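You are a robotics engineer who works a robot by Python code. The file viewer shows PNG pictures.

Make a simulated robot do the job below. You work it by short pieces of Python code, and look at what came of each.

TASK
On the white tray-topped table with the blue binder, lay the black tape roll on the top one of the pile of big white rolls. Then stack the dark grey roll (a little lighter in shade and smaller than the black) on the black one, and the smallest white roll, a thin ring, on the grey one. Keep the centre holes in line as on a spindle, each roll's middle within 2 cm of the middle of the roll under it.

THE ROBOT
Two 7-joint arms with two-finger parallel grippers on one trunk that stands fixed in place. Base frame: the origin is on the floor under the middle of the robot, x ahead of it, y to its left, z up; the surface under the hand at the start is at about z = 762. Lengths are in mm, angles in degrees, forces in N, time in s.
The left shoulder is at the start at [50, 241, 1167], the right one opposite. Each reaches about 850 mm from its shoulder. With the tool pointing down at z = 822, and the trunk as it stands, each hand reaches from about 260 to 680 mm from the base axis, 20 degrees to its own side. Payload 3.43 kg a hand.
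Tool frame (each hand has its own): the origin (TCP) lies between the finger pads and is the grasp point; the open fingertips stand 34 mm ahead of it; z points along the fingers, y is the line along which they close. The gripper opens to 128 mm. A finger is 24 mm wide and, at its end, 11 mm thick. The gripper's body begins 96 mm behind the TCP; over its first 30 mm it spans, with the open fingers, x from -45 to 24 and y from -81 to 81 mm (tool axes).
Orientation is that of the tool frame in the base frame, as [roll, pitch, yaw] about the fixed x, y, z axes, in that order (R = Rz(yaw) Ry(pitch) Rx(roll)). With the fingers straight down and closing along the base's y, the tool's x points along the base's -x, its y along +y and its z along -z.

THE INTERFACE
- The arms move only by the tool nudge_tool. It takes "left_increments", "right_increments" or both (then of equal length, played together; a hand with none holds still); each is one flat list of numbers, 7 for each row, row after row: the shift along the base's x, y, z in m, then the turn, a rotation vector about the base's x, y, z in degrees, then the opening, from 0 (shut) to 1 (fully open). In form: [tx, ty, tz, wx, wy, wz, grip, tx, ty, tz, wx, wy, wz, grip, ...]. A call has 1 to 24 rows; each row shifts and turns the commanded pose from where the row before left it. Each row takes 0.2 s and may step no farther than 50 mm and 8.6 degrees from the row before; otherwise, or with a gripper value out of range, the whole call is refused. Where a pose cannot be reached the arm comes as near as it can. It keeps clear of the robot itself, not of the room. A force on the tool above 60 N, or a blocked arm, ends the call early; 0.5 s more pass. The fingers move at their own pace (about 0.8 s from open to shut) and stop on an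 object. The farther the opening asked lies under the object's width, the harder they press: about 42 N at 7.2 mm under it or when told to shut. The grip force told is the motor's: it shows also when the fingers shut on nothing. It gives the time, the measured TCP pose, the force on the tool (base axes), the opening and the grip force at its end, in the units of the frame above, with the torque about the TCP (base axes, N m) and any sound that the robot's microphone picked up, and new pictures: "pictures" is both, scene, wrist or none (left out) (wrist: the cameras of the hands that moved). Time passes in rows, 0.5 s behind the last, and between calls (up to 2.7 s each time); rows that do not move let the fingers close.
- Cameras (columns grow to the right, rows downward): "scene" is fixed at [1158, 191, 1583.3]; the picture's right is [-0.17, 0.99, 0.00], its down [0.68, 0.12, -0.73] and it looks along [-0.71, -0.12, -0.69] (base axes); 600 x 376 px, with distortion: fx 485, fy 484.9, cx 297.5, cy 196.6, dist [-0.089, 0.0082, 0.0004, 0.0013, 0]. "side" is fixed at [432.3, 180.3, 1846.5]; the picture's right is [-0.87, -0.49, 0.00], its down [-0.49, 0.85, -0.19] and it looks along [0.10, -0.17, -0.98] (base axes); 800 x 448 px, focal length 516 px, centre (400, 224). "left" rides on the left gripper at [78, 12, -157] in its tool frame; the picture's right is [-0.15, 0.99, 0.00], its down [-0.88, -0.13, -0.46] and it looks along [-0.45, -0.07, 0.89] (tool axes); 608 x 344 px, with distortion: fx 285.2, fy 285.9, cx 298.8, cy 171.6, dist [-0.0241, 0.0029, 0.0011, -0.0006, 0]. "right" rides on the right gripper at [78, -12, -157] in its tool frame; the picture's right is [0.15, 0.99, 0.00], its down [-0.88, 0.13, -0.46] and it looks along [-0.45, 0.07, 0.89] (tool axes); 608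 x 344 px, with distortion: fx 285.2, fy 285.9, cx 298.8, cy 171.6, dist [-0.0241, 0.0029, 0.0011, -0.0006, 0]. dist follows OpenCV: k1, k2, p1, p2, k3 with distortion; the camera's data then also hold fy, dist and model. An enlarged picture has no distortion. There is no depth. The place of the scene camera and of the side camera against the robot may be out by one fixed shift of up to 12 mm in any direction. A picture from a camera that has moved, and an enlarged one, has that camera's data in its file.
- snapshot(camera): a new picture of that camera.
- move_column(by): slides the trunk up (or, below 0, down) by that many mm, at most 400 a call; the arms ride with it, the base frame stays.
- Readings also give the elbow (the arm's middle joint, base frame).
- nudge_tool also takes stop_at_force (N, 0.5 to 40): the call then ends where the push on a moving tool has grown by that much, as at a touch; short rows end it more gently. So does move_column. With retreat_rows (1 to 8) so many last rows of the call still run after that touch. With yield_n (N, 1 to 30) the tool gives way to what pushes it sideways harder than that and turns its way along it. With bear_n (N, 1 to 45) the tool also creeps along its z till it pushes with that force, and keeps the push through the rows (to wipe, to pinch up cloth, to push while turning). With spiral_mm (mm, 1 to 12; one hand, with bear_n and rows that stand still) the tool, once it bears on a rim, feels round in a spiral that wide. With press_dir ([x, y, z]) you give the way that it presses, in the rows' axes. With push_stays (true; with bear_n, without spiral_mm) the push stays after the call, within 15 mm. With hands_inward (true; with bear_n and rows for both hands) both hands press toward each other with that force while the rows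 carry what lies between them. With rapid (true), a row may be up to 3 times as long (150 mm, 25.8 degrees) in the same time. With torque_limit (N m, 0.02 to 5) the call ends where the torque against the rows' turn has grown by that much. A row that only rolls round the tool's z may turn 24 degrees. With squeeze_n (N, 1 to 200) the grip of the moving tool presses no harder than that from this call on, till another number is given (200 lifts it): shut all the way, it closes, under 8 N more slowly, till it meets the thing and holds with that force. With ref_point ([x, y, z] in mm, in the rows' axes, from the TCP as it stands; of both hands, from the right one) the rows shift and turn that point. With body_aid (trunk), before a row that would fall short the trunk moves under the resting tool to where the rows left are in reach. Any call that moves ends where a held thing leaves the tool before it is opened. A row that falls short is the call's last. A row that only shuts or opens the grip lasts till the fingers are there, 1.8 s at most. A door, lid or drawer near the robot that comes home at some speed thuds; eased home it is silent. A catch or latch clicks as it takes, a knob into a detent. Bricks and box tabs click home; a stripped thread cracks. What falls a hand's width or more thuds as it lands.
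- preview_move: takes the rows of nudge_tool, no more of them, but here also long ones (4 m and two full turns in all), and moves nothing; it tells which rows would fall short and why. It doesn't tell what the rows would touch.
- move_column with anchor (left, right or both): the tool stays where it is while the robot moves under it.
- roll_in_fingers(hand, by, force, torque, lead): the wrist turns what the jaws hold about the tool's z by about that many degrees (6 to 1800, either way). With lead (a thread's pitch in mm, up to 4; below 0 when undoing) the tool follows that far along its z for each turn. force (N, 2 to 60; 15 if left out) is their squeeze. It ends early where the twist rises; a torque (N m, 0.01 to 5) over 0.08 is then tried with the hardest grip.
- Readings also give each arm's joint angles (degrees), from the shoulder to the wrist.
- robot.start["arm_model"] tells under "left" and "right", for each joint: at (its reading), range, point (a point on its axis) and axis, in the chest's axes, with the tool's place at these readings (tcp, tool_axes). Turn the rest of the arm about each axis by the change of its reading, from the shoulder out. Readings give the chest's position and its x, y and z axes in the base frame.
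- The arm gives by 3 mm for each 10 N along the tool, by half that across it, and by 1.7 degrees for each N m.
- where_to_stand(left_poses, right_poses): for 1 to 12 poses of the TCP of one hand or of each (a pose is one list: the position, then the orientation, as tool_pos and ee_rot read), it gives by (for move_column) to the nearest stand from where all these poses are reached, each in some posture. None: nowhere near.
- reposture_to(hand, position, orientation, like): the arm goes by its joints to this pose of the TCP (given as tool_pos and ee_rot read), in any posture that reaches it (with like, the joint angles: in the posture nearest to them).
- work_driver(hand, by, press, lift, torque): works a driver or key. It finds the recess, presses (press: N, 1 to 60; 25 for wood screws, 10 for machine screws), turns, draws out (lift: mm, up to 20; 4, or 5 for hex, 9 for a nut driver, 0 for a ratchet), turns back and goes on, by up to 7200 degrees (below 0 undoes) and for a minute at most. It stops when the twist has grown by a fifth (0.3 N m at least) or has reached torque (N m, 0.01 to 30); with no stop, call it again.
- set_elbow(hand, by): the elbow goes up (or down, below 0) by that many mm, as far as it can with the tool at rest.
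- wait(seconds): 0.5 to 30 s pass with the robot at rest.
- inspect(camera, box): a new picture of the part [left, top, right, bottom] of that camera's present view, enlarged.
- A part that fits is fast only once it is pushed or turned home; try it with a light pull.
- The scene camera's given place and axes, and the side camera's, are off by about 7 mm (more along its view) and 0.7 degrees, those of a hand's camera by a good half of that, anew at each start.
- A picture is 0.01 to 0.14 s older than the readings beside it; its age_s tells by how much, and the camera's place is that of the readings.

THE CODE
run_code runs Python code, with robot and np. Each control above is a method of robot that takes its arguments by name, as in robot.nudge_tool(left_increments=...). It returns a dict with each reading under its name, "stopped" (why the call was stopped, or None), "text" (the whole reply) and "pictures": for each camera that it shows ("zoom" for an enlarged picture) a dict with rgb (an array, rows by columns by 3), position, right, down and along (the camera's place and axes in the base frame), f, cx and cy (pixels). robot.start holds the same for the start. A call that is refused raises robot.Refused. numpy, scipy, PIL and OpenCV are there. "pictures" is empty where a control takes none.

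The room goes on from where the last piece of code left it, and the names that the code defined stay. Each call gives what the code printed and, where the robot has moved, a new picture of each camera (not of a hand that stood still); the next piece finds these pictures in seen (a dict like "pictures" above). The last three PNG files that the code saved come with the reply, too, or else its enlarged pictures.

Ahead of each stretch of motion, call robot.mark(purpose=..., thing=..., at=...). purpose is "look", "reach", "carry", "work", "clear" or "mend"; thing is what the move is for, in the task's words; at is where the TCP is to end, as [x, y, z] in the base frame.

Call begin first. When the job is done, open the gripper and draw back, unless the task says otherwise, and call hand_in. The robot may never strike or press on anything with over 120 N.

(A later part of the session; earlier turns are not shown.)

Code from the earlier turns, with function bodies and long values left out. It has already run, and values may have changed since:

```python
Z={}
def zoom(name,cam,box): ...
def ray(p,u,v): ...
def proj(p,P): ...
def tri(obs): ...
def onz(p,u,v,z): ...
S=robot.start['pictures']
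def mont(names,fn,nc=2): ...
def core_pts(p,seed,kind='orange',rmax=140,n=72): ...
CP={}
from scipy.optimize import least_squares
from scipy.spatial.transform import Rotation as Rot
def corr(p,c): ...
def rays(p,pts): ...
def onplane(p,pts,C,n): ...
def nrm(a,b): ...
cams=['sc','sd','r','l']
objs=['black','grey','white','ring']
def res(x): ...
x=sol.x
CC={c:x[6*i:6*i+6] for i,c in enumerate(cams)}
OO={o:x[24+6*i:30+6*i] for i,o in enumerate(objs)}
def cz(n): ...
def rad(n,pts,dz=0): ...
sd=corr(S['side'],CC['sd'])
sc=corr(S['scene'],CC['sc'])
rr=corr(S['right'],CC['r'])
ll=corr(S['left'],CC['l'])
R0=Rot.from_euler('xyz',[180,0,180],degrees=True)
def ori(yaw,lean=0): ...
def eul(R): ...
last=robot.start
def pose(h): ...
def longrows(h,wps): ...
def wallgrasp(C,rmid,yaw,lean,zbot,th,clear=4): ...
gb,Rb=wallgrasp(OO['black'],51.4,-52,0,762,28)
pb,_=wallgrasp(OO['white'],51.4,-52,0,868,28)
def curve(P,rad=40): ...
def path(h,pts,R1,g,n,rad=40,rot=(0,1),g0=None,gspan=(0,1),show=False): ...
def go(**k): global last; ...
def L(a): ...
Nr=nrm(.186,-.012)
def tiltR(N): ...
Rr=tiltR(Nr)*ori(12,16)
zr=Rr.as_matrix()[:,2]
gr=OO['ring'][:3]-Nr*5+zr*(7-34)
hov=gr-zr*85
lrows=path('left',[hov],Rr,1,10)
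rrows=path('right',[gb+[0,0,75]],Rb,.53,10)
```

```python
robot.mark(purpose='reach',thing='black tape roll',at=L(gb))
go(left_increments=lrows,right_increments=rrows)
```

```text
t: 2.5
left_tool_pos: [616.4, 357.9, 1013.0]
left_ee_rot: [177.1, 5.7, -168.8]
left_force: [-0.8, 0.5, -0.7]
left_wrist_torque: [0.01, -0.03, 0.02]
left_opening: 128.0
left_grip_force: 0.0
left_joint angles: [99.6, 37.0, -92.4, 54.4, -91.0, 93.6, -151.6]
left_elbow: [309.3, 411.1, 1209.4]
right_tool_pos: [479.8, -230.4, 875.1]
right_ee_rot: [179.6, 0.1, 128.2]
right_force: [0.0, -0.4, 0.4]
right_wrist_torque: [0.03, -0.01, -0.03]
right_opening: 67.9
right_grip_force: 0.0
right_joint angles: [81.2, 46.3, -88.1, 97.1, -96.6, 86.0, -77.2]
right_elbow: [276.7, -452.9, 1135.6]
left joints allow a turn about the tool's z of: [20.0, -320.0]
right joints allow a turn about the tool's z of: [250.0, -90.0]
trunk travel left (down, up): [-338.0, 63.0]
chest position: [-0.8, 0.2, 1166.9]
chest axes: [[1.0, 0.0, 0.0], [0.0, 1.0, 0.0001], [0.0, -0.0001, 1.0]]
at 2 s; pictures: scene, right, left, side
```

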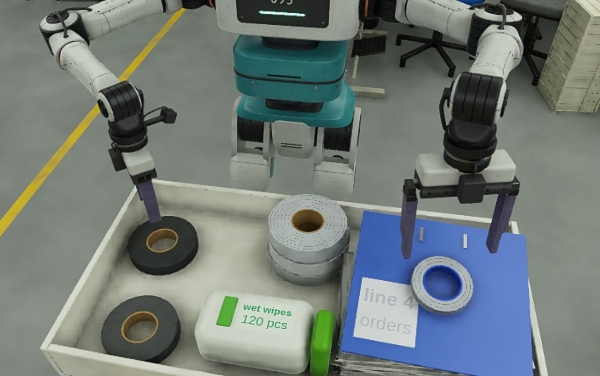

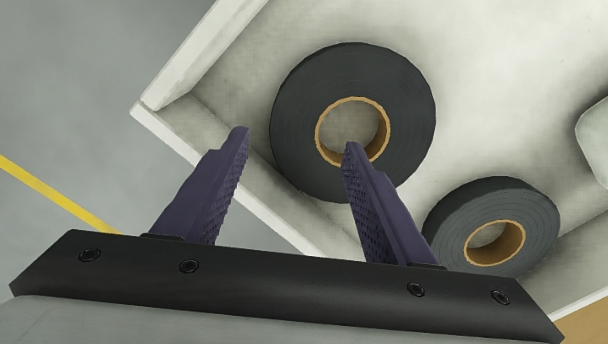

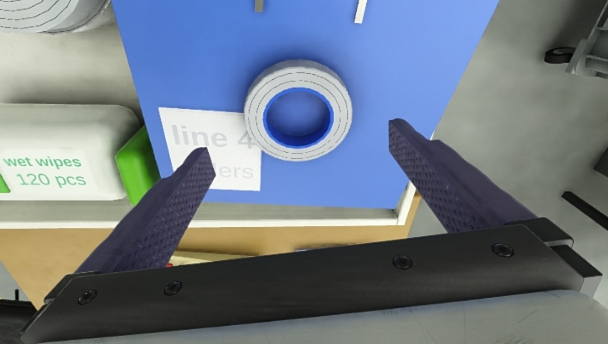

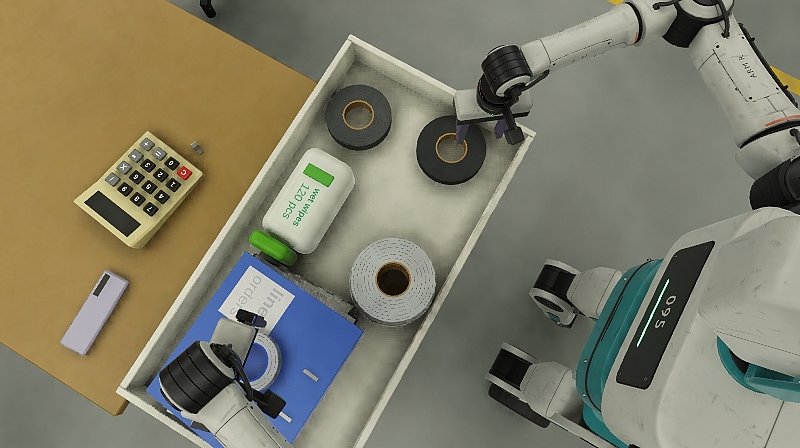

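```python
def zq(name,cam,box):
    Z[name]=robot.inspect(camera=cam,box=box)['pictures']['zoom'];return Z[name]
def addview(n,cam,box,rmax=140):
    zq(n,cam,box);o=n.split('_')[1];q=OO[o]
    s=proj(cz(n),q[:3])[0]
    pts=core_pts(Z[n],s,'blue' if o=='ring' else 'orange',rmax=rmax)
    r=rad(n,pts);print(n,r.min(),np.median(r),r.max())
    CP[n]=pts[abs(r-33.9)<3.5]
addview('r_black_2','right',[262,35,442,210]);addview('r_grey_2','right',[415,168,568,285]);addview('l_ring_2','left',[235,50,362,170],110);addview('sd_white_2','side',[343,230,443,330])
sol=least_squares(res,x,loss='soft_l1');x=sol.x
print(x.reshape(-1,6));print(np.sqrt(np.diag(np.linalg.inv(sol.jac.T@sol.jac))).reshape(-1,6)[4:]);print(np.std(res(x)))
CC={c:x[6*i:6*i+6] for i,c in enumerate(cams)};OO={o:x[24+6*i:30+6*i] for i,o in enumerate(objs)}
mont(['r_black_2','r_grey_2','l_ring_2'],'m3.png')
```

```text
r_black_2 32.9 33.8 35.4
r_grey_2 32.1 33.9 36.3
l_ring_2 31.8 33.7 35.6
sd_white_2 33.7 33.8 34.1
[[  14.144    2.25     7.312   -0.096    0.119   -0.004]
 [   3.847    7.355    4.792    0.271   -0.133   -0.542]
 [   1.015   -0.301   -1.733   -0.113   -0.024   -0.283]
 [   0.637   -1.563   -1.005    0.182    0.078    0.026]
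 [ 522.04  -199.865  789.306   34.045   -0.       0.001]
 [ 733.312 -163.75   789.808   33.991   -0.001    0.001]
 [ 483.237  111.593  866.762   33.916   -0.       0.   ]
 [ 625.03   365.946  905.612   33.974    0.181   -0.011]]
[[0.45  0.472 1.309 0.076 0.002 0.002]
 [0.706 0.5   1.268 0.075 0.002 0.002]
 [0.523 0.557 1.25  0.063 0.002 0.002]
 [0.797 0.842 1.332 0.098 0.004 0.006]]
0.19620241577839445
at 2 s; pictures: m3.png
```

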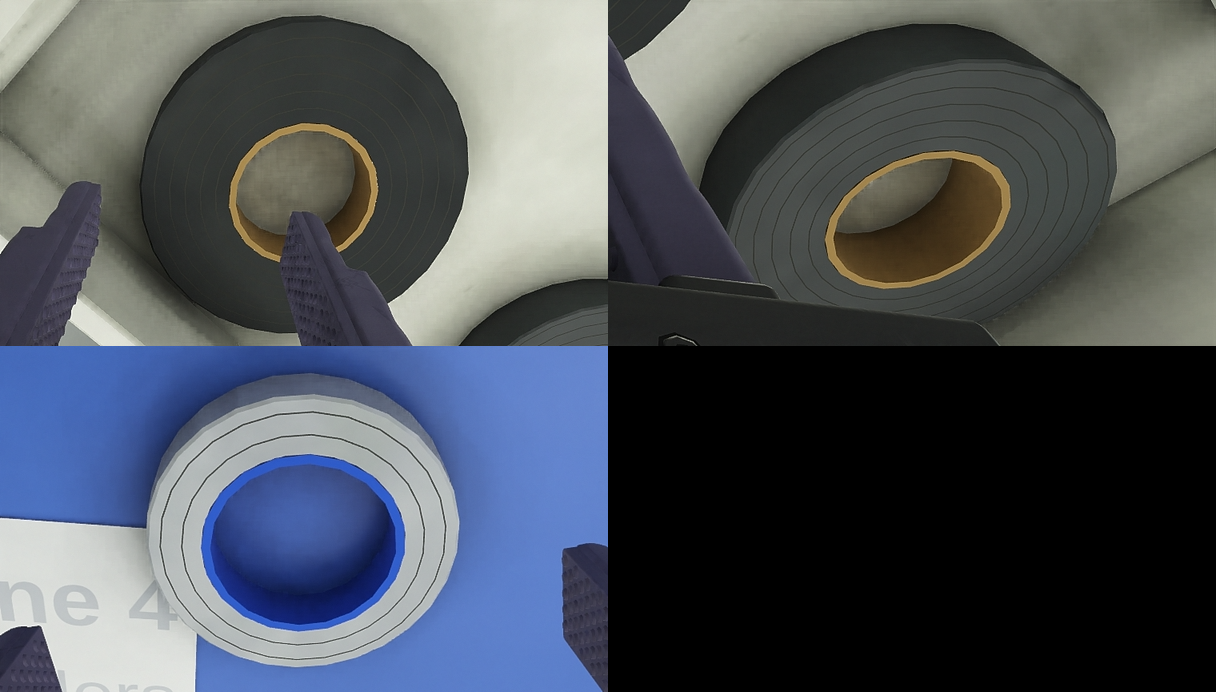

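```python
gb,Rb=wallgrasp(OO['black'],51.5,-52,0,762,28)
robot.mark(purpose='reach',thing='black tape roll',at=L(gb))
go(right_increments=path('right',[gb],Rb,.53,6)+[0,0,0,0,0,0,0.25])
```

```text
t: 4.7
left_tool_pos: [616.1, 357.9, 1013.3]
left_ee_rot: [177.1, 5.8, -168.8]
left_force: [0.7, 0.3, -0.7]
left_wrist_torque: [-0.01, 0.02, -0.01]
left_opening: 128.0
left_grip_force: 0.0
left_joint angles: [99.6, 37.0, -92.4, 54.6, -91.1, 93.6, -151.5]
left_elbow: [309.3, 411.1, 1209.4]
right_tool_pos: [483.2, -232.0, 799.7]
right_ee_rot: [-180.0, -0.1, 128.2]
right_force: [0.1, 1.1, 3.4]
right_wrist_torque: [0.07, -0.22, 0.11]
right_opening: 47.2
right_grip_force: 42.1
right_joint angles: [74.0, 44.0, -91.0, 92.0, -101.9, 78.4, -78.8]
right_elbow: [279.6, -443.0, 1101.3]
right joints allow a turn about the tool's z of: [250.0, -90.0]
trunk travel left (down, up): [-338.0, 63.0]
chest position: [-0.9, 0.3, 1166.9]
chest axes: [[1.0, 0.0, 0.0002], [0.0, 1.0, -0.0001], [-0.0002, 0.0001, 1.0]]
at 5 s; pictures: scene, right, side
```

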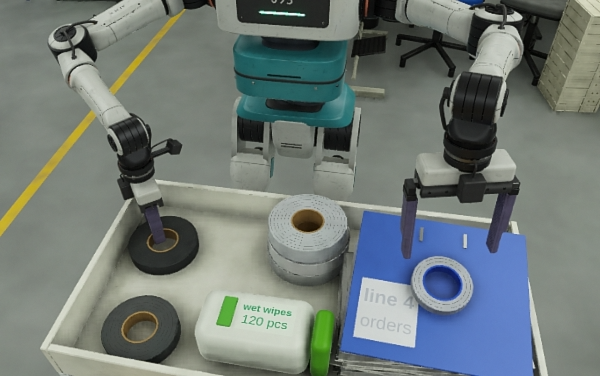

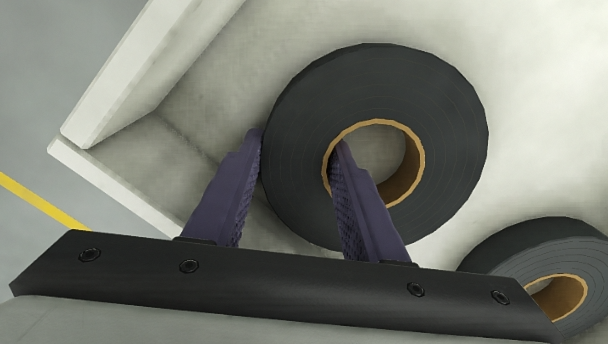

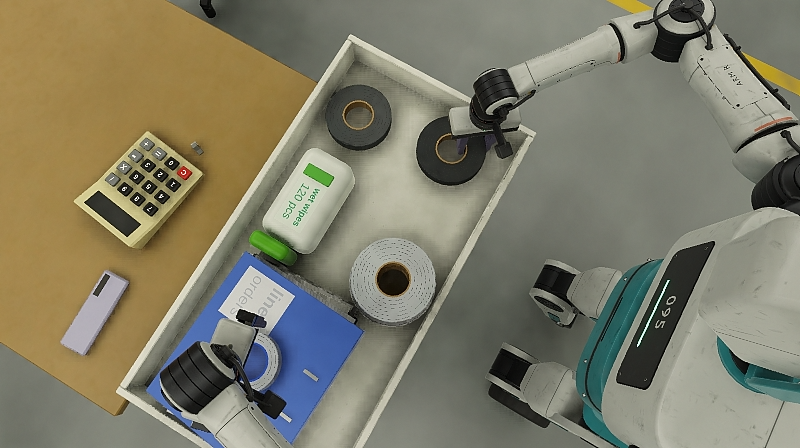

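```python
pb=np.array([443.7,79.6,905.])
robot.mark(purpose='carry',thing='black tape roll',at=L(pb))
rows=path('right',[[482,-225,950],[pb[0],pb[1],950],pb+[0,0,14]],Rb,.25,16,rad=95)
print(robot.preview_move(right_increments=rows)['text'])
go(right_increments=rows)
def fitcirc(n,cam,C0,kind='orange',half=None,tilt=True):
    c=n.split('_')[0]
    base=corr(robot.snapshot(camera=cam)['pictures'][cam],CC[c])
    uv=proj(base,C0)[0];h=base['f']*60/((np.array(C0)-base['position'])@base['along'])
    H,W=base['rgb'].shape[:2]
    zq(n,cam,[int(max(0,uv[0]-h)),int(max(0,uv[1]-h)),int(min(W,uv[0]+h)),int(min(H,uv[1]+h))])
    p=cz(n);return p,core_pts(Z[n],proj(p,C0)[0],kind,rmax=p['rgb'].shape[0]*0.45)
def locate(tag,cl,C0,kind='orange',flat=False):
    V=[fitcirc(f'{c}_{tag}',{'r':'right','l':'left','sc':'scene','sd':'side'}[c],C0,kind) for c in cl]
    def f(q):
        return np.concatenate([np.linalg.norm(onplane(p,pts,q[:3],nrm(q[3],q[4]))-q[:3],axis=1)-33.95 for p,pts in V if len(pts)]+[q[3:]*(500 if flat else 1)])
    s=least_squares(f,np.r_[C0,0,0],loss='soft_l1',f_scale=.5);s=least_squares(f,s.x,loss='cauchy',f_scale=.4)
    print(tag,s.x,'inliers',(abs(s.fun)<1).sum(),len(s.fun));return s.x
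hb=locate('black_h',['r','sc','sd'],pose('right')[0]+[39.5,32,-10.5])
```

```text
every row is in reach
t: 8.3
left_tool_pos: [616.4, 357.8, 1013.2]
left_ee_rot: [177.1, 5.7, -168.8]
left_force: [-0.7, -0.3, 0.0]
left_wrist_torque: [0.03, 0.01, -0.03]
left_opening: 128.0
left_grip_force: 0.0
left_joint angles: [99.6, 37.0, -92.4, 54.6, -91.1, 93.6, -151.5]
left_elbow: [309.3, 411.1, 1209.4]
right_tool_pos: [442.8, 78.8, 917.5]
right_ee_rot: [-179.6, 0.1, 127.4]
right_force: [-0.3, -1.1, -0.6]
right_wrist_torque: [-0.04, 0.04, 0.02]
right_opening: 47.7
right_grip_force: 42.1
right_joint angles: [86.0, -2.5, -87.1, 74.9, -94.5, 92.4, -50.2]
right_elbow: [356.5, -209.2, 1145.6]
right joints allow a turn about the tool's z of: [220.0, -120.0]
trunk travel left (down, up): [-338.0, 63.0]
chest position: [-0.7, 0.2, 1166.9]
chest axes: [[1.0, 0.0, -0.0002], [0.0, 1.0, 0.0], [0.0002, 0.0, 1.0]]
black_h [480.679 112.189 907.784   0.004   0.015] inliers 144 144
at 8 s; pictures: scene, right, side, 050_zoom.png, 052_zoom.png, 054_zoom.png
```

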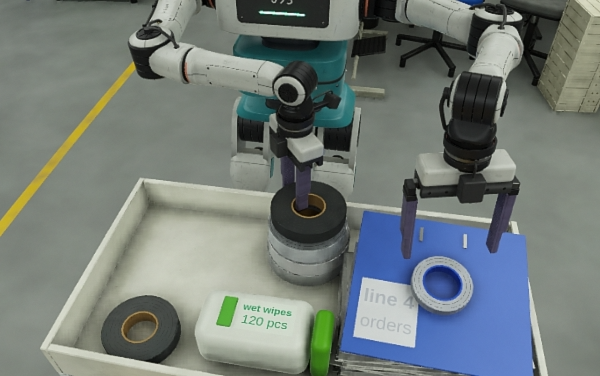

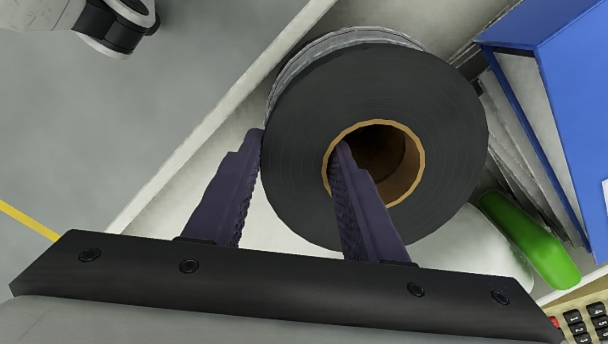

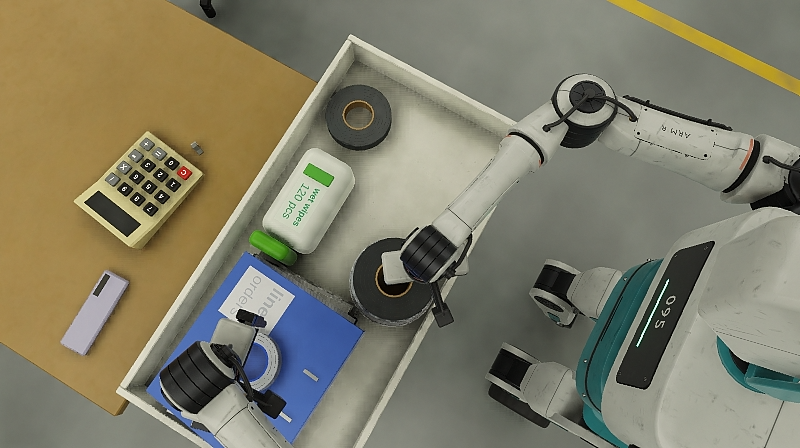

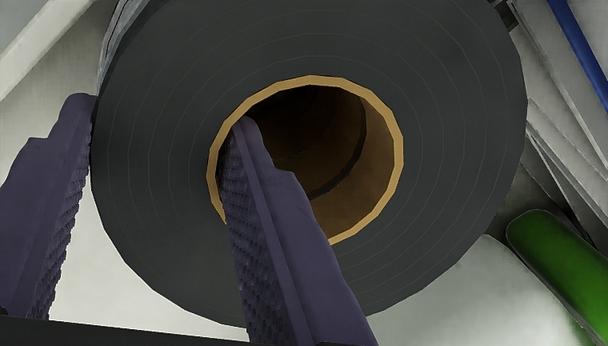

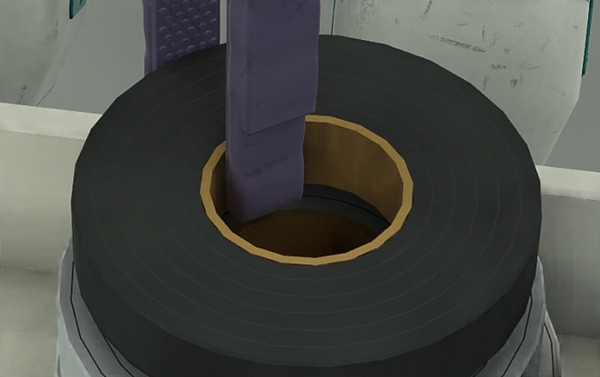

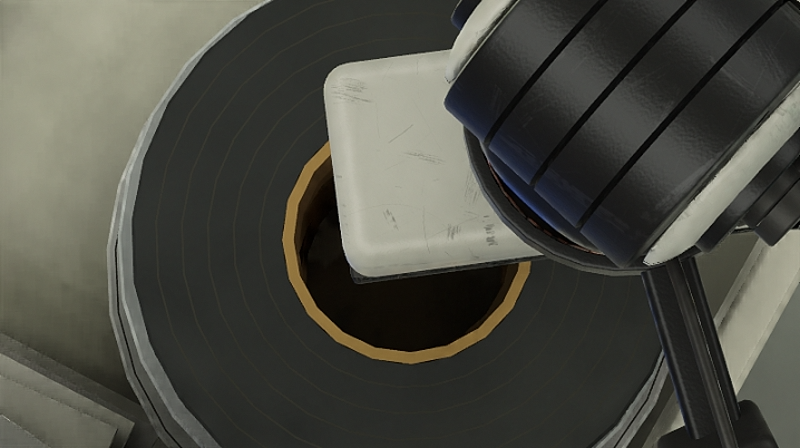

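```python
robot.mark(purpose='carry',thing='black tape roll',at=L(pose('right')[0]+[2.5,-.6,-13]))
def steps(ds,g): return [float(a) for d in ds for a in (*(np.array(d)/1000),0,0,0,g)]
go(right_increments=steps([[1.3,-.3,-4.5],[1.2,-.3,-4],[0,0,-2.5],[0,0,-2],[0,0,-1.5],[0,0,-1.5]],.25),stop_at_force=4)
```

```text
t: 10.1
left_tool_pos: [616.2, 357.8, 1013.2]
left_ee_rot: [177.1, 5.7, -168.8]
left_force: [-0.8, -0.5, 1.6]
left_wrist_torque: [0.05, 0.0, 0.0]
left_opening: 128.0
left_grip_force: 0.1
left_joint angles: [99.6, 37.1, -92.4, 54.6, -91.1, 93.6, -151.5]
left_elbow: [309.3, 411.1, 1209.4]
right_tool_pos: [444.6, 78.5, 905.6]
right_ee_rot: [-179.9, 0.0, 127.5]
right_force: [-0.2, -1.0, 1.6]
right_wrist_torque: [-0.03, -0.04, -0.01]
right_opening: 47.7
right_grip_force: 41.8
right_joint angles: [84.9, -2.2, -87.9, 74.8, -95.4, 90.9, -50.5]
right_elbow: [356.6, -210.6, 1137.8]
right joints allow a turn about the tool's z of: [220.0, -120.0]
trunk travel left (down, up): [-337.0, 64.0]
chest position: [-0.8, 0.2, 1166.9]
chest axes: [[1.0, 0.0, 0.0], [0.0, 1.0, 0.0001], [0.0, -0.0001, 1.0]]
stopped in row 6 (right hand): the force on the tool changed by as much as was asked; the commanded pose now lies on the row's line, as far along as the tool got
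at 10 s; pictures: scene, right, side
```

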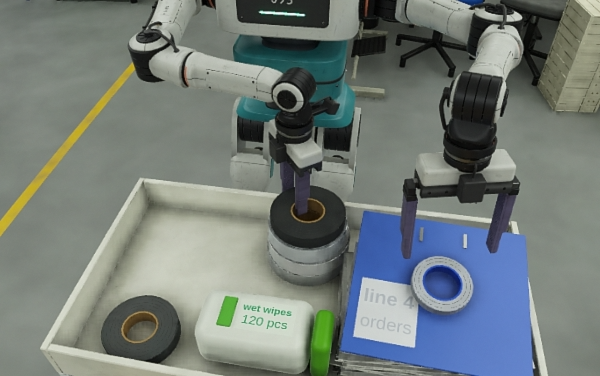

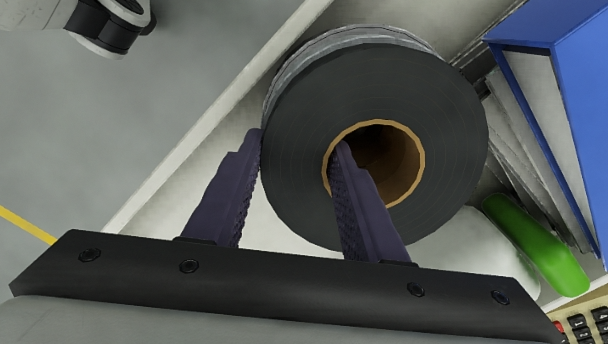

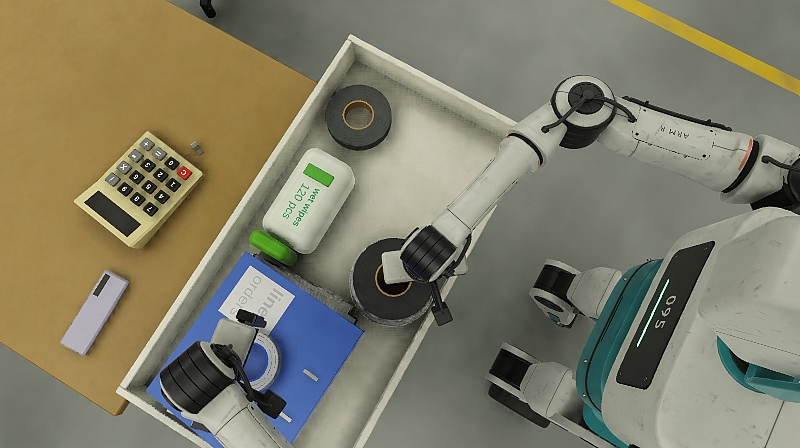

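```python
gg,Rg=wallgrasp(OO['grey'],49.2,-21,22,761.5,28.5,clear=3.5)
zg=Rg.as_matrix()[:,2]
p,_=pose('right')
rows=path('right',[p+[0,0,75],gg-zg*150+[-25,35,15],gg-zg*65],Rg,.52,16,rad=40,rot=(.13,.92))
pv=robot.preview_move(right_increments=rows)['text'];print(gg,pv)
pv2=robot.preview_move(right_increments=rows+[*map(float,zg*.065),0,0,0,.52])['text'];print(pv2)
if 'every row' in pv and 'every row' in pv2:
    robot.mark(purpose='clear',thing='black tape roll',at=L(p))
    last=robot.nudge_tool(right_increments=[0,0,0,0,0,0,.52]);print(last['right_opening'],last['right_force'],last['right_tool_pos'])
    robot.mark(purpose='reach',thing='dark grey roll',at=L(gg))
    go(right_increments=rows)
    pb_=locate('black_p',['sc','sd'],[483,111.6,895],flat=True)
    hg=locate('grey_3',['r'],OO['grey'][:3],flat=True)
```

```text
[ 708.505 -206.928  800.645] every row is in reach
every row is in reach
66.5 [0.6, 0.1, 0.4] [444.6, 78.5, 905.6]
t: 14.6
left_tool_pos: [616.2, 357.9, 1013.3]
left_ee_rot: [177.1, 5.8, -168.8]
left_force: [-0.6, -0.2, 0.1]
left_wrist_torque: [0.01, -0.03, -0.02]
left_opening: 128.0
left_grip_force: 0.1
left_joint angles: [99.6, 37.1, -92.4, 54.6, -91.1, 93.6, -151.5]
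left_elbow: [309.3, 411.1, 1209.4]
right_tool_pos: [686.2, -199.3, 862.0]
right_ee_rot: [-179.8, 21.6, 159.4]
right_force: [-0.5, 0.5, 1.1]
right_wrist_torque: [0.0, 0.0, -0.01]
right_opening: 66.5
right_grip_force: 0.1
right_joint angles: [83.4, 17.8, -94.8, 51.7, -109.7, 69.2, -120.0]
right_elbow: [349.0, -319.6, 1131.7]
right joints allow a turn about the tool's z of: [300.0, -50.0]
trunk travel left (down, up): [-337.0, 64.0]
chest position: [-0.8, 0.2, 1166.9]
chest axes: [[1.0, 0.0, 0.0], [0.0, 1.0, 0.0], [0.0, 0.0, 1.0]]
black_p [481.917 111.422 895.186   0.      0.   ] inliers 146 146
grey_3 [ 732.764 -164.635  791.015   -0.       0.   ] inliers 61 61
at 15 s; pictures: scene, right, side, 063_zoom.png, 065_zoom.png, 067_zoom.png
```

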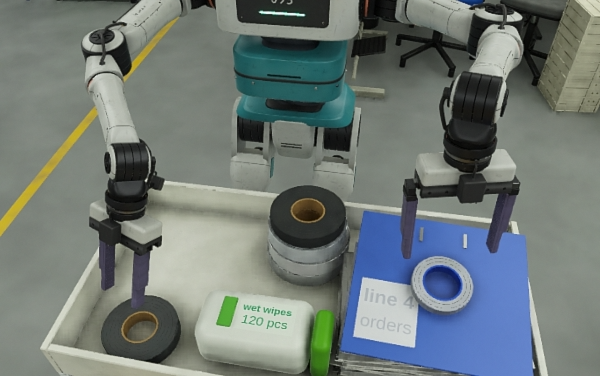

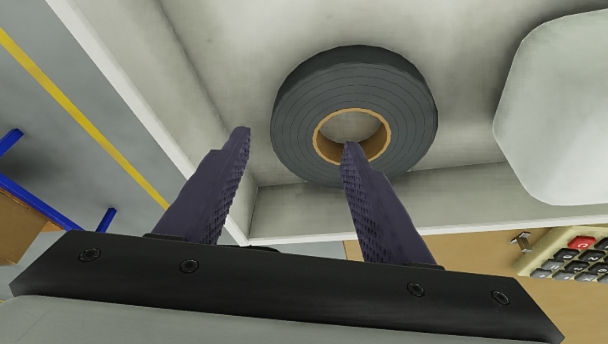

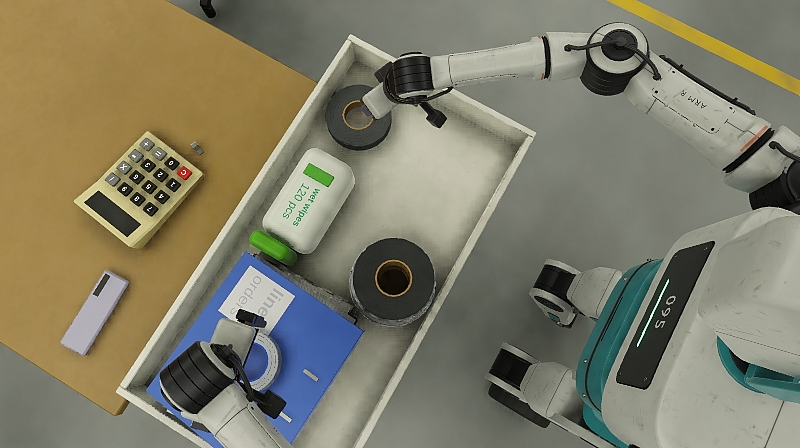

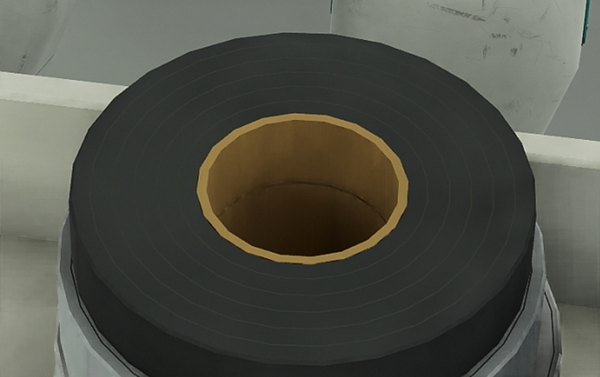

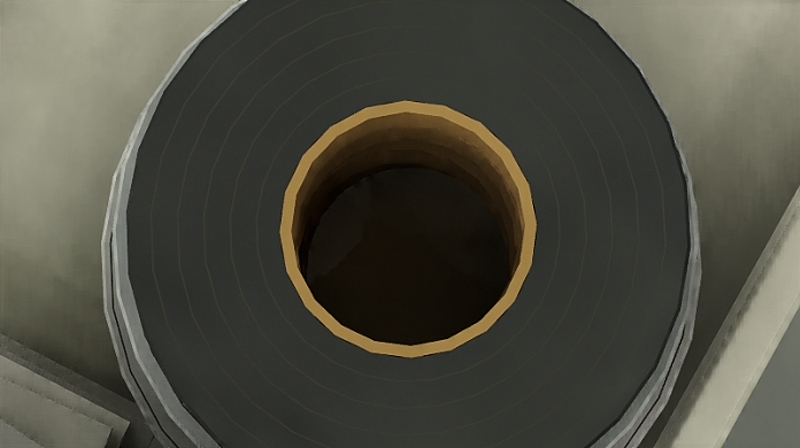

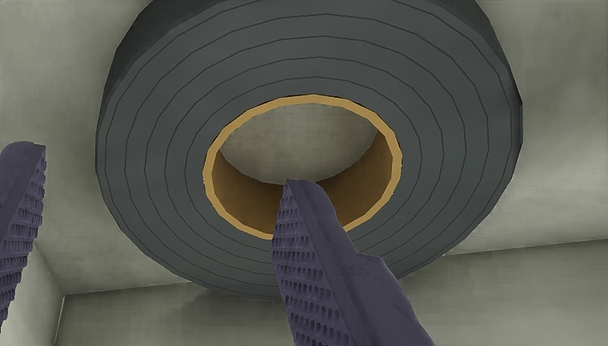

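```python
gg=gg+[-.6,-.5,.8]
robot.mark(purpose='reach',thing='dark grey roll',at=L(gg))
go(right_increments=path('right',[gg],None,.52,6)+[0,0,0,0,0,0,0.25])
hg=locate('grey_4',['r'],OO['grey'][:3])
```

```text
t: 16.8
left_tool_pos: [616.2, 357.9, 1013.2]
left_ee_rot: [177.1, 5.8, -168.8]
left_force: [-1.1, -0.4, -0.4]
left_wrist_torque: [0.01, -0.01, -0.01]
left_opening: 128.0
left_grip_force: 0.0
left_joint angles: [99.6, 37.1, -92.4, 54.6, -91.1, 93.6, -151.5]
left_elbow: [309.3, 411.1, 1209.4]
right_tool_pos: [707.8, -206.8, 802.6]
right_ee_rot: [179.9, 22.1, 159.2]
right_force: [0.6, 0.7, 0.2]
right_wrist_torque: [-0.07, 0.01, 0.02]
right_opening: 45.6
right_grip_force: 41.7
right_joint angles: [77.0, 9.7, -94.7, 33.0, -108.9, 60.6, -128.6]
right_elbow: [349.7, -275.0, 1093.4]
right joints allow a turn about the tool's z of: [300.0, -40.0]
trunk travel left (down, up): [-337.0, 64.0]
chest position: [-0.8, 0.2, 1166.9]
chest axes: [[1.0, 0.0, 0.0], [0.0, 1.0, -0.0001], [0.0, 0.0001, 1.0]]
grey_4 [ 732.726 -164.549  790.204   -0.003    0.009] inliers 28 28
at 17 s; pictures: scene, right, side, 071_zoom.png
```

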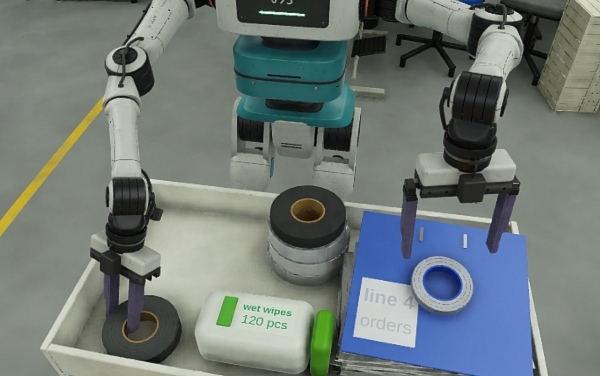

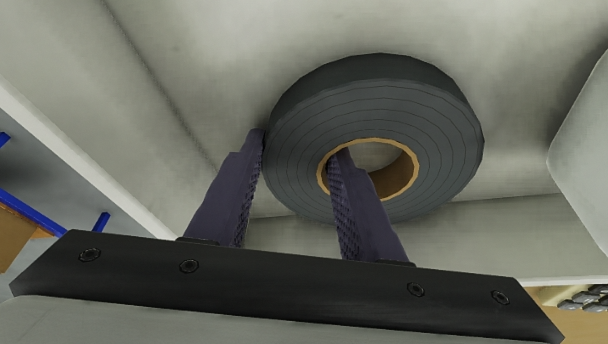

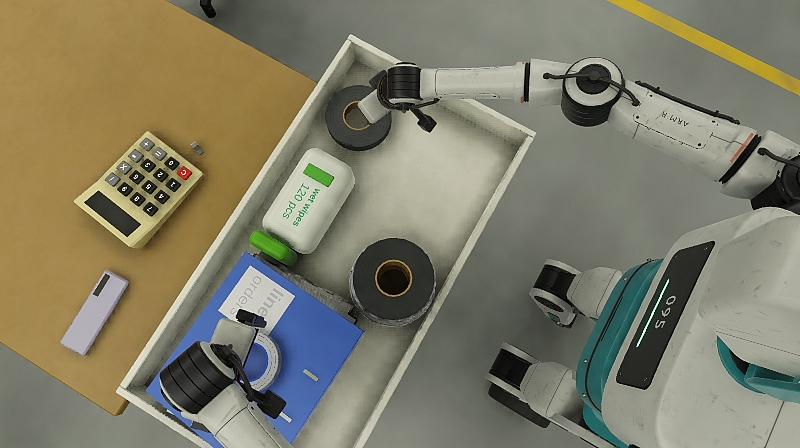

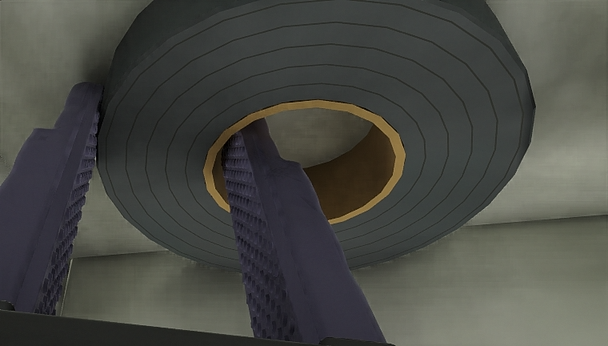

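```python
pg=np.array([457.6,69.4,936.1])
rows=path('right',[[680,-205,980],[pg[0],pg[1],980],pg+[0,0,15]],None,.25,17,rad=90)
pv=robot.preview_move(right_increments=rows)['text'];print(pv)
if 'every row' in pv:
    robot.mark(purpose='carry',thing='dark grey roll',at=L(pg))
    go(right_increments=rows)
    hg=locate('grey_h',['r','sc','sd'],pose('right')[0]+[24.9,42.3,-12.4])
```

```text
every row is in reach
t: 20.6
left_tool_pos: [616.4, 357.9, 1013.2]
left_ee_rot: [177.1, 5.7, -168.8]
left_force: [-0.4, 0.8, -0.4]
left_wrist_torque: [0.01, -0.03, 0.01]
left_opening: 128.0
left_grip_force: 0.2
left_joint angles: [99.6, 37.0, -92.4, 54.6, -91.1, 93.6, -151.5]
left_elbow: [309.3, 411.1, 1209.4]
right_tool_pos: [456.2, 69.7, 948.9]
right_ee_rot: [-179.7, 22.0, 159.4]
right_force: [-0.3, -0.1, -1.9]
right_wrist_torque: [-0.07, 0.06, 0.01]
right_opening: 45.4
right_grip_force: 41.9
right_joint angles: [93.8, -4.4, -93.5, 86.2, -106.4, 94.7, -69.1]
right_elbow: [357.9, -195.4, 1185.1]
right joints allow a turn about the tool's z of: [250.0, -100.0]
trunk travel left (down, up): [-337.0, 64.0]
chest position: [-0.7, 0.3, 1166.9]
chest axes: [[1.0, 0.0, -0.0002], [0.0, 1.0, -0.0001], [0.0002, 0.0001, 1.0]]
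grey_h [481.564 112.367 938.493   0.011   0.014] inliers 113 134
at 21 s; pictures: scene, right, side, 076_zoom.png, 078_zoom.png, 080_zoom.png
```

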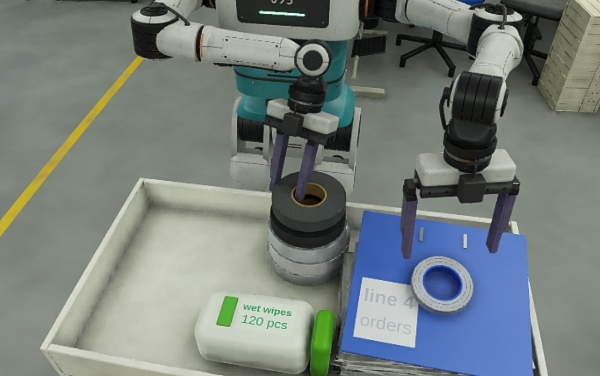

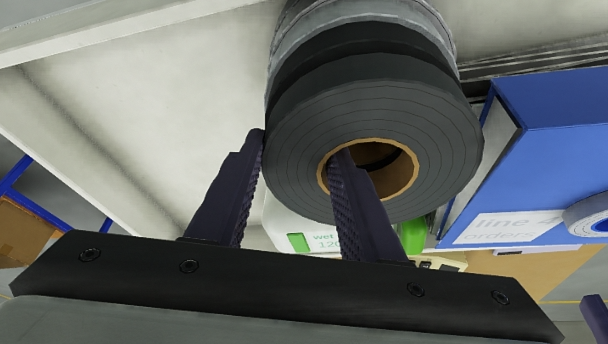

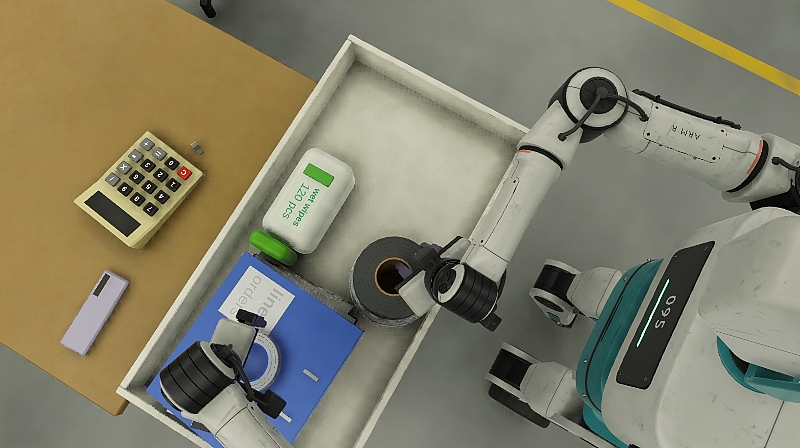

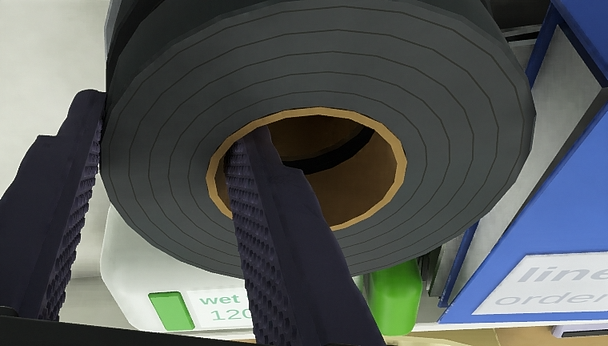

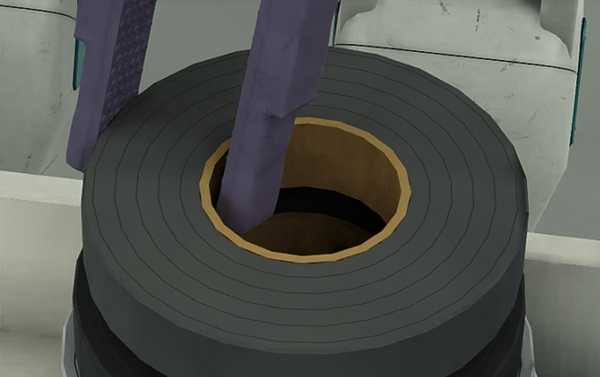

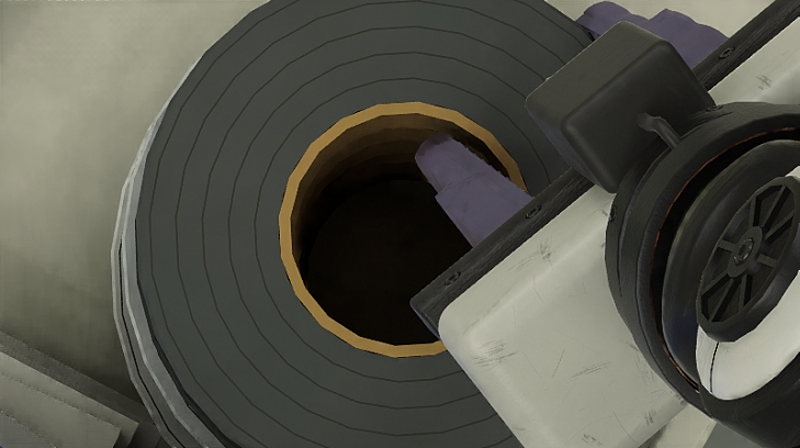

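```python
robot.mark(purpose='carry',thing='dark grey roll',at=L(pose('right')[0]+[1.2,-.6,-14]))
go(right_increments=steps([[.6,-.3,-4.8],[.6,-.3,-4.5],[0,0,-3],[0,0,-2],[0,0,-2],[0,0,-1.7]],.25),stop_at_force=4)
```

```text
t: 22.4
left_tool_pos: [616.2, 357.8, 1013.2]
left_ee_rot: [177.1, 5.7, -168.8]
left_force: [-0.3, -0.8, 0.0]
left_wrist_torque: [-0.02, -0.02, 0.0]
left_opening: 128.0
left_grip_force: 0.1
left_joint angles: [100.0, 36.9, -92.3, 54.3, -91.0, 94.0, -151.6]
left_elbow: [305.8, 408.8, 1207.0]
right_tool_pos: [459.0, 68.8, 935.8]
right_ee_rot: [-179.9, 22.1, 159.1]
right_force: [0.2, 0.3, 0.5]
right_wrist_torque: [0.01, -0.02, 0.0]
right_opening: 45.7
right_grip_force: 42.2
right_joint angles: [92.6, -4.2, -94.1, 86.3, -107.6, 94.0, -68.9]
right_elbow: [357.9, -198.2, 1177.0]
right joints allow a turn about the tool's z of: [250.0, -100.0]
trunk travel left (down, up): [-334.0, 67.0]
chest position: [-1.2, 0.4, 1161.4]
chest axes: [[1.0, 0.0, 0.0001], [0.0, 1.0, 0.0], [-0.0001, 0.0, 1.0]]
stopped in row 6 (right hand): the force on the tool changed by as much as was asked; the commanded pose now lies on the row's line, as far along as the tool got
at 22 s; pictures: scene, right, side
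```

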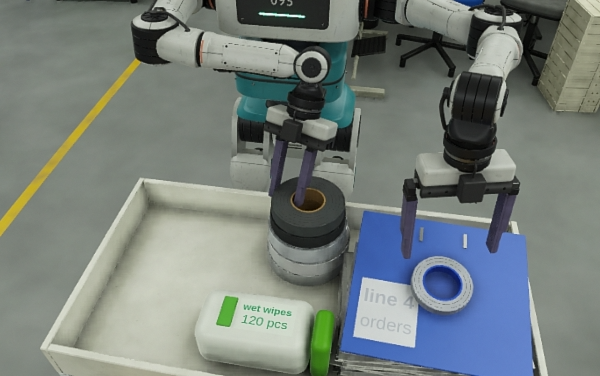

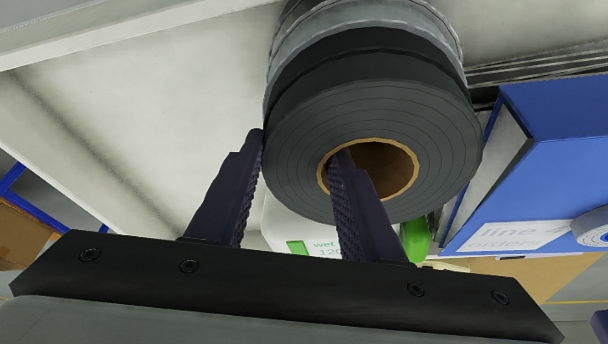

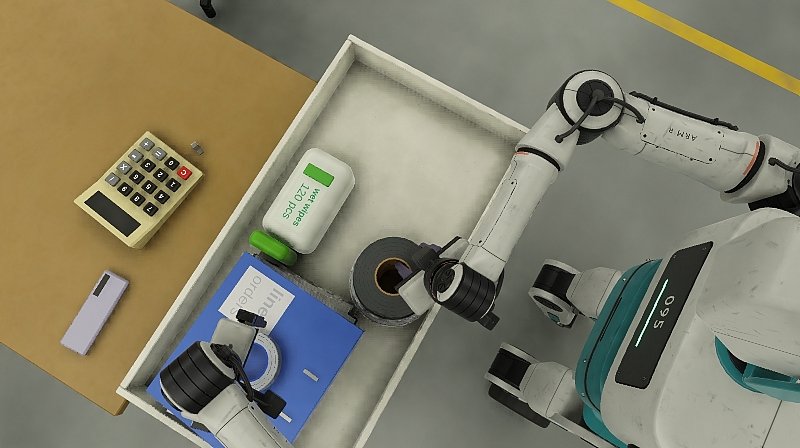

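```python
p,R=pose('right');zg=R.as_matrix()[:,2]
park=np.array([470,-190,1015.])
rows=path('right',[p-zg*85,park],ori(-21,10),.52,12,rad=40,rot=(.25,1))
pv=robot.preview_move(right_increments=rows)['text'];print(pv)
if 'every row' in pv:
    robot.mark(purpose='clear',thing='dark grey roll',at=L(park))
    go(right_increments=[0,0,0,0,0,0,.52]+rows)
    pg_=locate('grey_p',['sc','sd'],[483,111.6,924],flat=True)
    hr=locate('ring_3',['l','sc'],OO['ring'][:3],'blue')
for dz in (15,16,17,18,19,20): print(dz,rad('l_ring_2',[(303,249),(300,27)],dz))
print(rad('l_ring_2',[(147,190),(459,180),(300,321)]))
```

```text
every row is in reach
t: 25.6
left_tool_pos: [616.3, 357.9, 1013.2]
left_ee_rot: [177.1, 5.7, -168.8]
left_force: [-0.4, -0.1, -0.2]
left_wrist_torque: [0.0, 0.0, -0.01]
left_opening: 128.0
left_grip_force: 0.0
left_joint angles: [99.9, 36.9, -92.3, 54.4, -91.0, 93.9, -151.6]
left_elbow: [305.8, 408.8, 1207.0]
right_tool_pos: [469.5, -190.4, 1015.4]
right_ee_rot: [-180.0, 9.8, 159.0]
right_force: [0.4, -0.6, -0.6]
right_wrist_torque: [0.01, -0.04, -0.01]
right_opening: 66.8
right_grip_force: 0.1
right_joint angles: [98.5, 42.5, -85.0, 106.6, -90.7, 97.7, -95.4]
right_elbow: [287.0, -436.8, 1203.4]
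right joints allow a turn about the tool's z of: [260.0, -70.0]
trunk travel left (down, up): [-334.0, 67.0]
chest position: [-0.9, 0.3, 1163.5]
chest axes: [[1.0, 0.0, -0.0001], [0.0, 1.0, 0.0], [0.0001, 0.0, 1.0]]
grey_p [481.704 111.232 923.82    0.      0.   ] inliers 146 146
ring_3 [625.011 365.924 905.617   0.188  -0.009] inliers 146 146
15 [28.9 52.8]
16 [29.6 52.5]
17 [30.3 52.1]
18 [31.  51.7]
19 [31.7 51.3]
20 [32.4 50.9]
[51.4 51.6 51. ]
at 26 s; pictures: scene, right, side, 089_zoom.png, 091_zoom.png, 093_zoom.png
```

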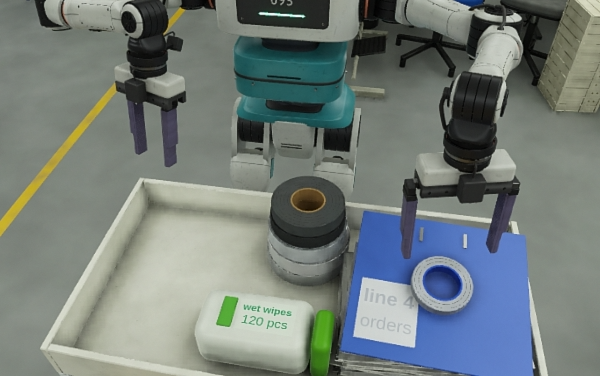

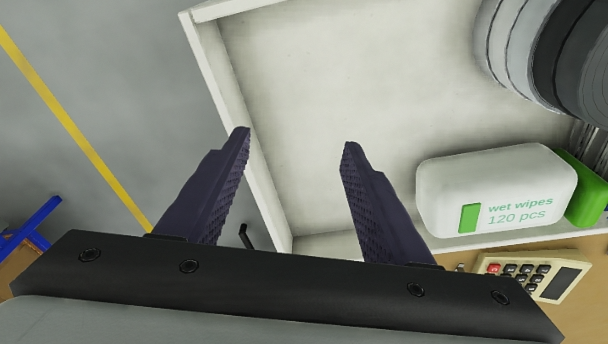

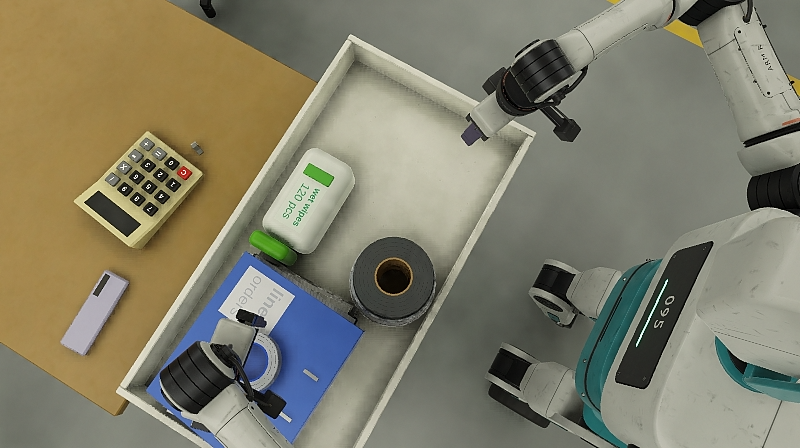

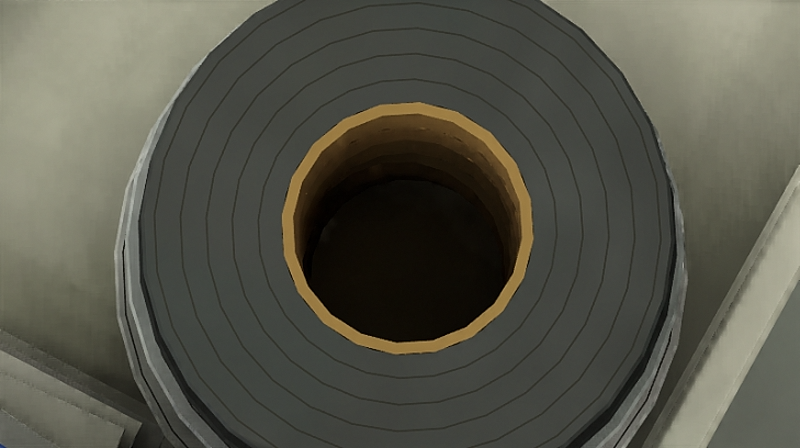

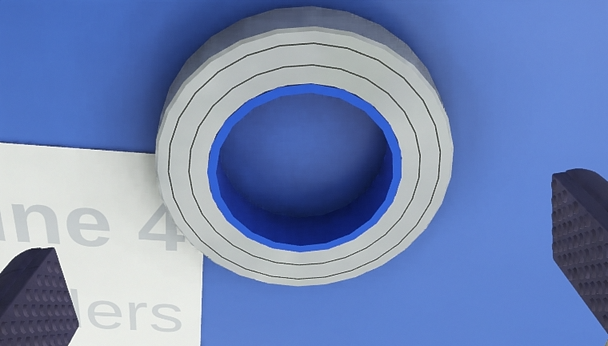

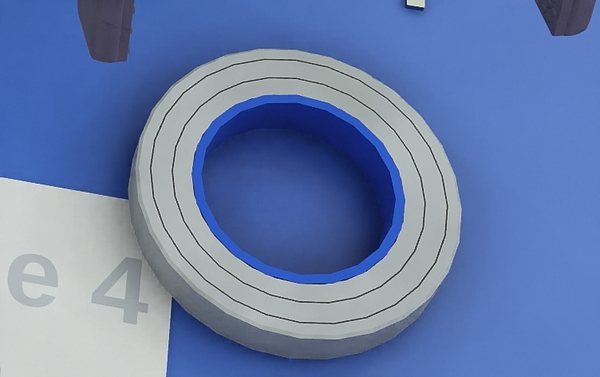

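```python
gr=hr[:3]-Nr*5+zr*(6.5-34)
rows=path('left',[gr],Rr,1,6)
pv=robot.preview_move(left_increments=rows)['text'];print(gr,pv)
if 'every row' in pv:
    robot.mark(purpose='reach',thing='smallest white roll (thin ring)',at=L(gr))
    go(left_increments=rows+[0,0,0,0,0,0,.68],squeeze_n=20)
    hr2=locate('ring_4',['l','sc'],hr[:3],'blue')
```

```text
[621.639 364.088 928.026] every row is in reach
t: 29.1
left_tool_pos: [621.3, 361.9, 929.2]
left_ee_rot: [177.0, 5.6, -168.4]
left_force: [-0.1, -1.1, 1.3]
left_wrist_torque: [0.02, 0.0, 0.02]
left_opening: 102.7
left_grip_force: 16.2
left_joint angles: [91.5, 37.4, -93.4, 54.4, -92.9, 85.1, -151.1]
left_elbow: [309.5, 413.3, 1170.0]
right_tool_pos: [469.4, -190.3, 1015.4]
right_ee_rot: [-179.9, 9.9, 159.0]
right_force: [-0.3, -0.6, -0.1]
right_wrist_torque: [-0.01, -0.04, -0.03]
right_opening: 66.8
right_grip_force: 0.1
right_joint angles: [98.5, 42.4, -85.1, 106.7, -90.7, 97.7, -95.3]
right_elbow: [287.0, -436.8, 1203.4]
left joints allow a turn about the tool's z of: [20.0, -320.0]
trunk travel left (down, up): [-334.0, 67.0]
chest position: [-0.9, 0.3, 1163.5]
chest axes: [[1.0, 0.0, 0.0], [0.0, 1.0, 0.0], [0.0, 0.0, 1.0]]
ring_4 [625.14  365.631 906.11    0.173  -0.018] inliers 146 146
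at 29 s; pictures: scene, left, side, 098_zoom.png, 100_zoom.png
```

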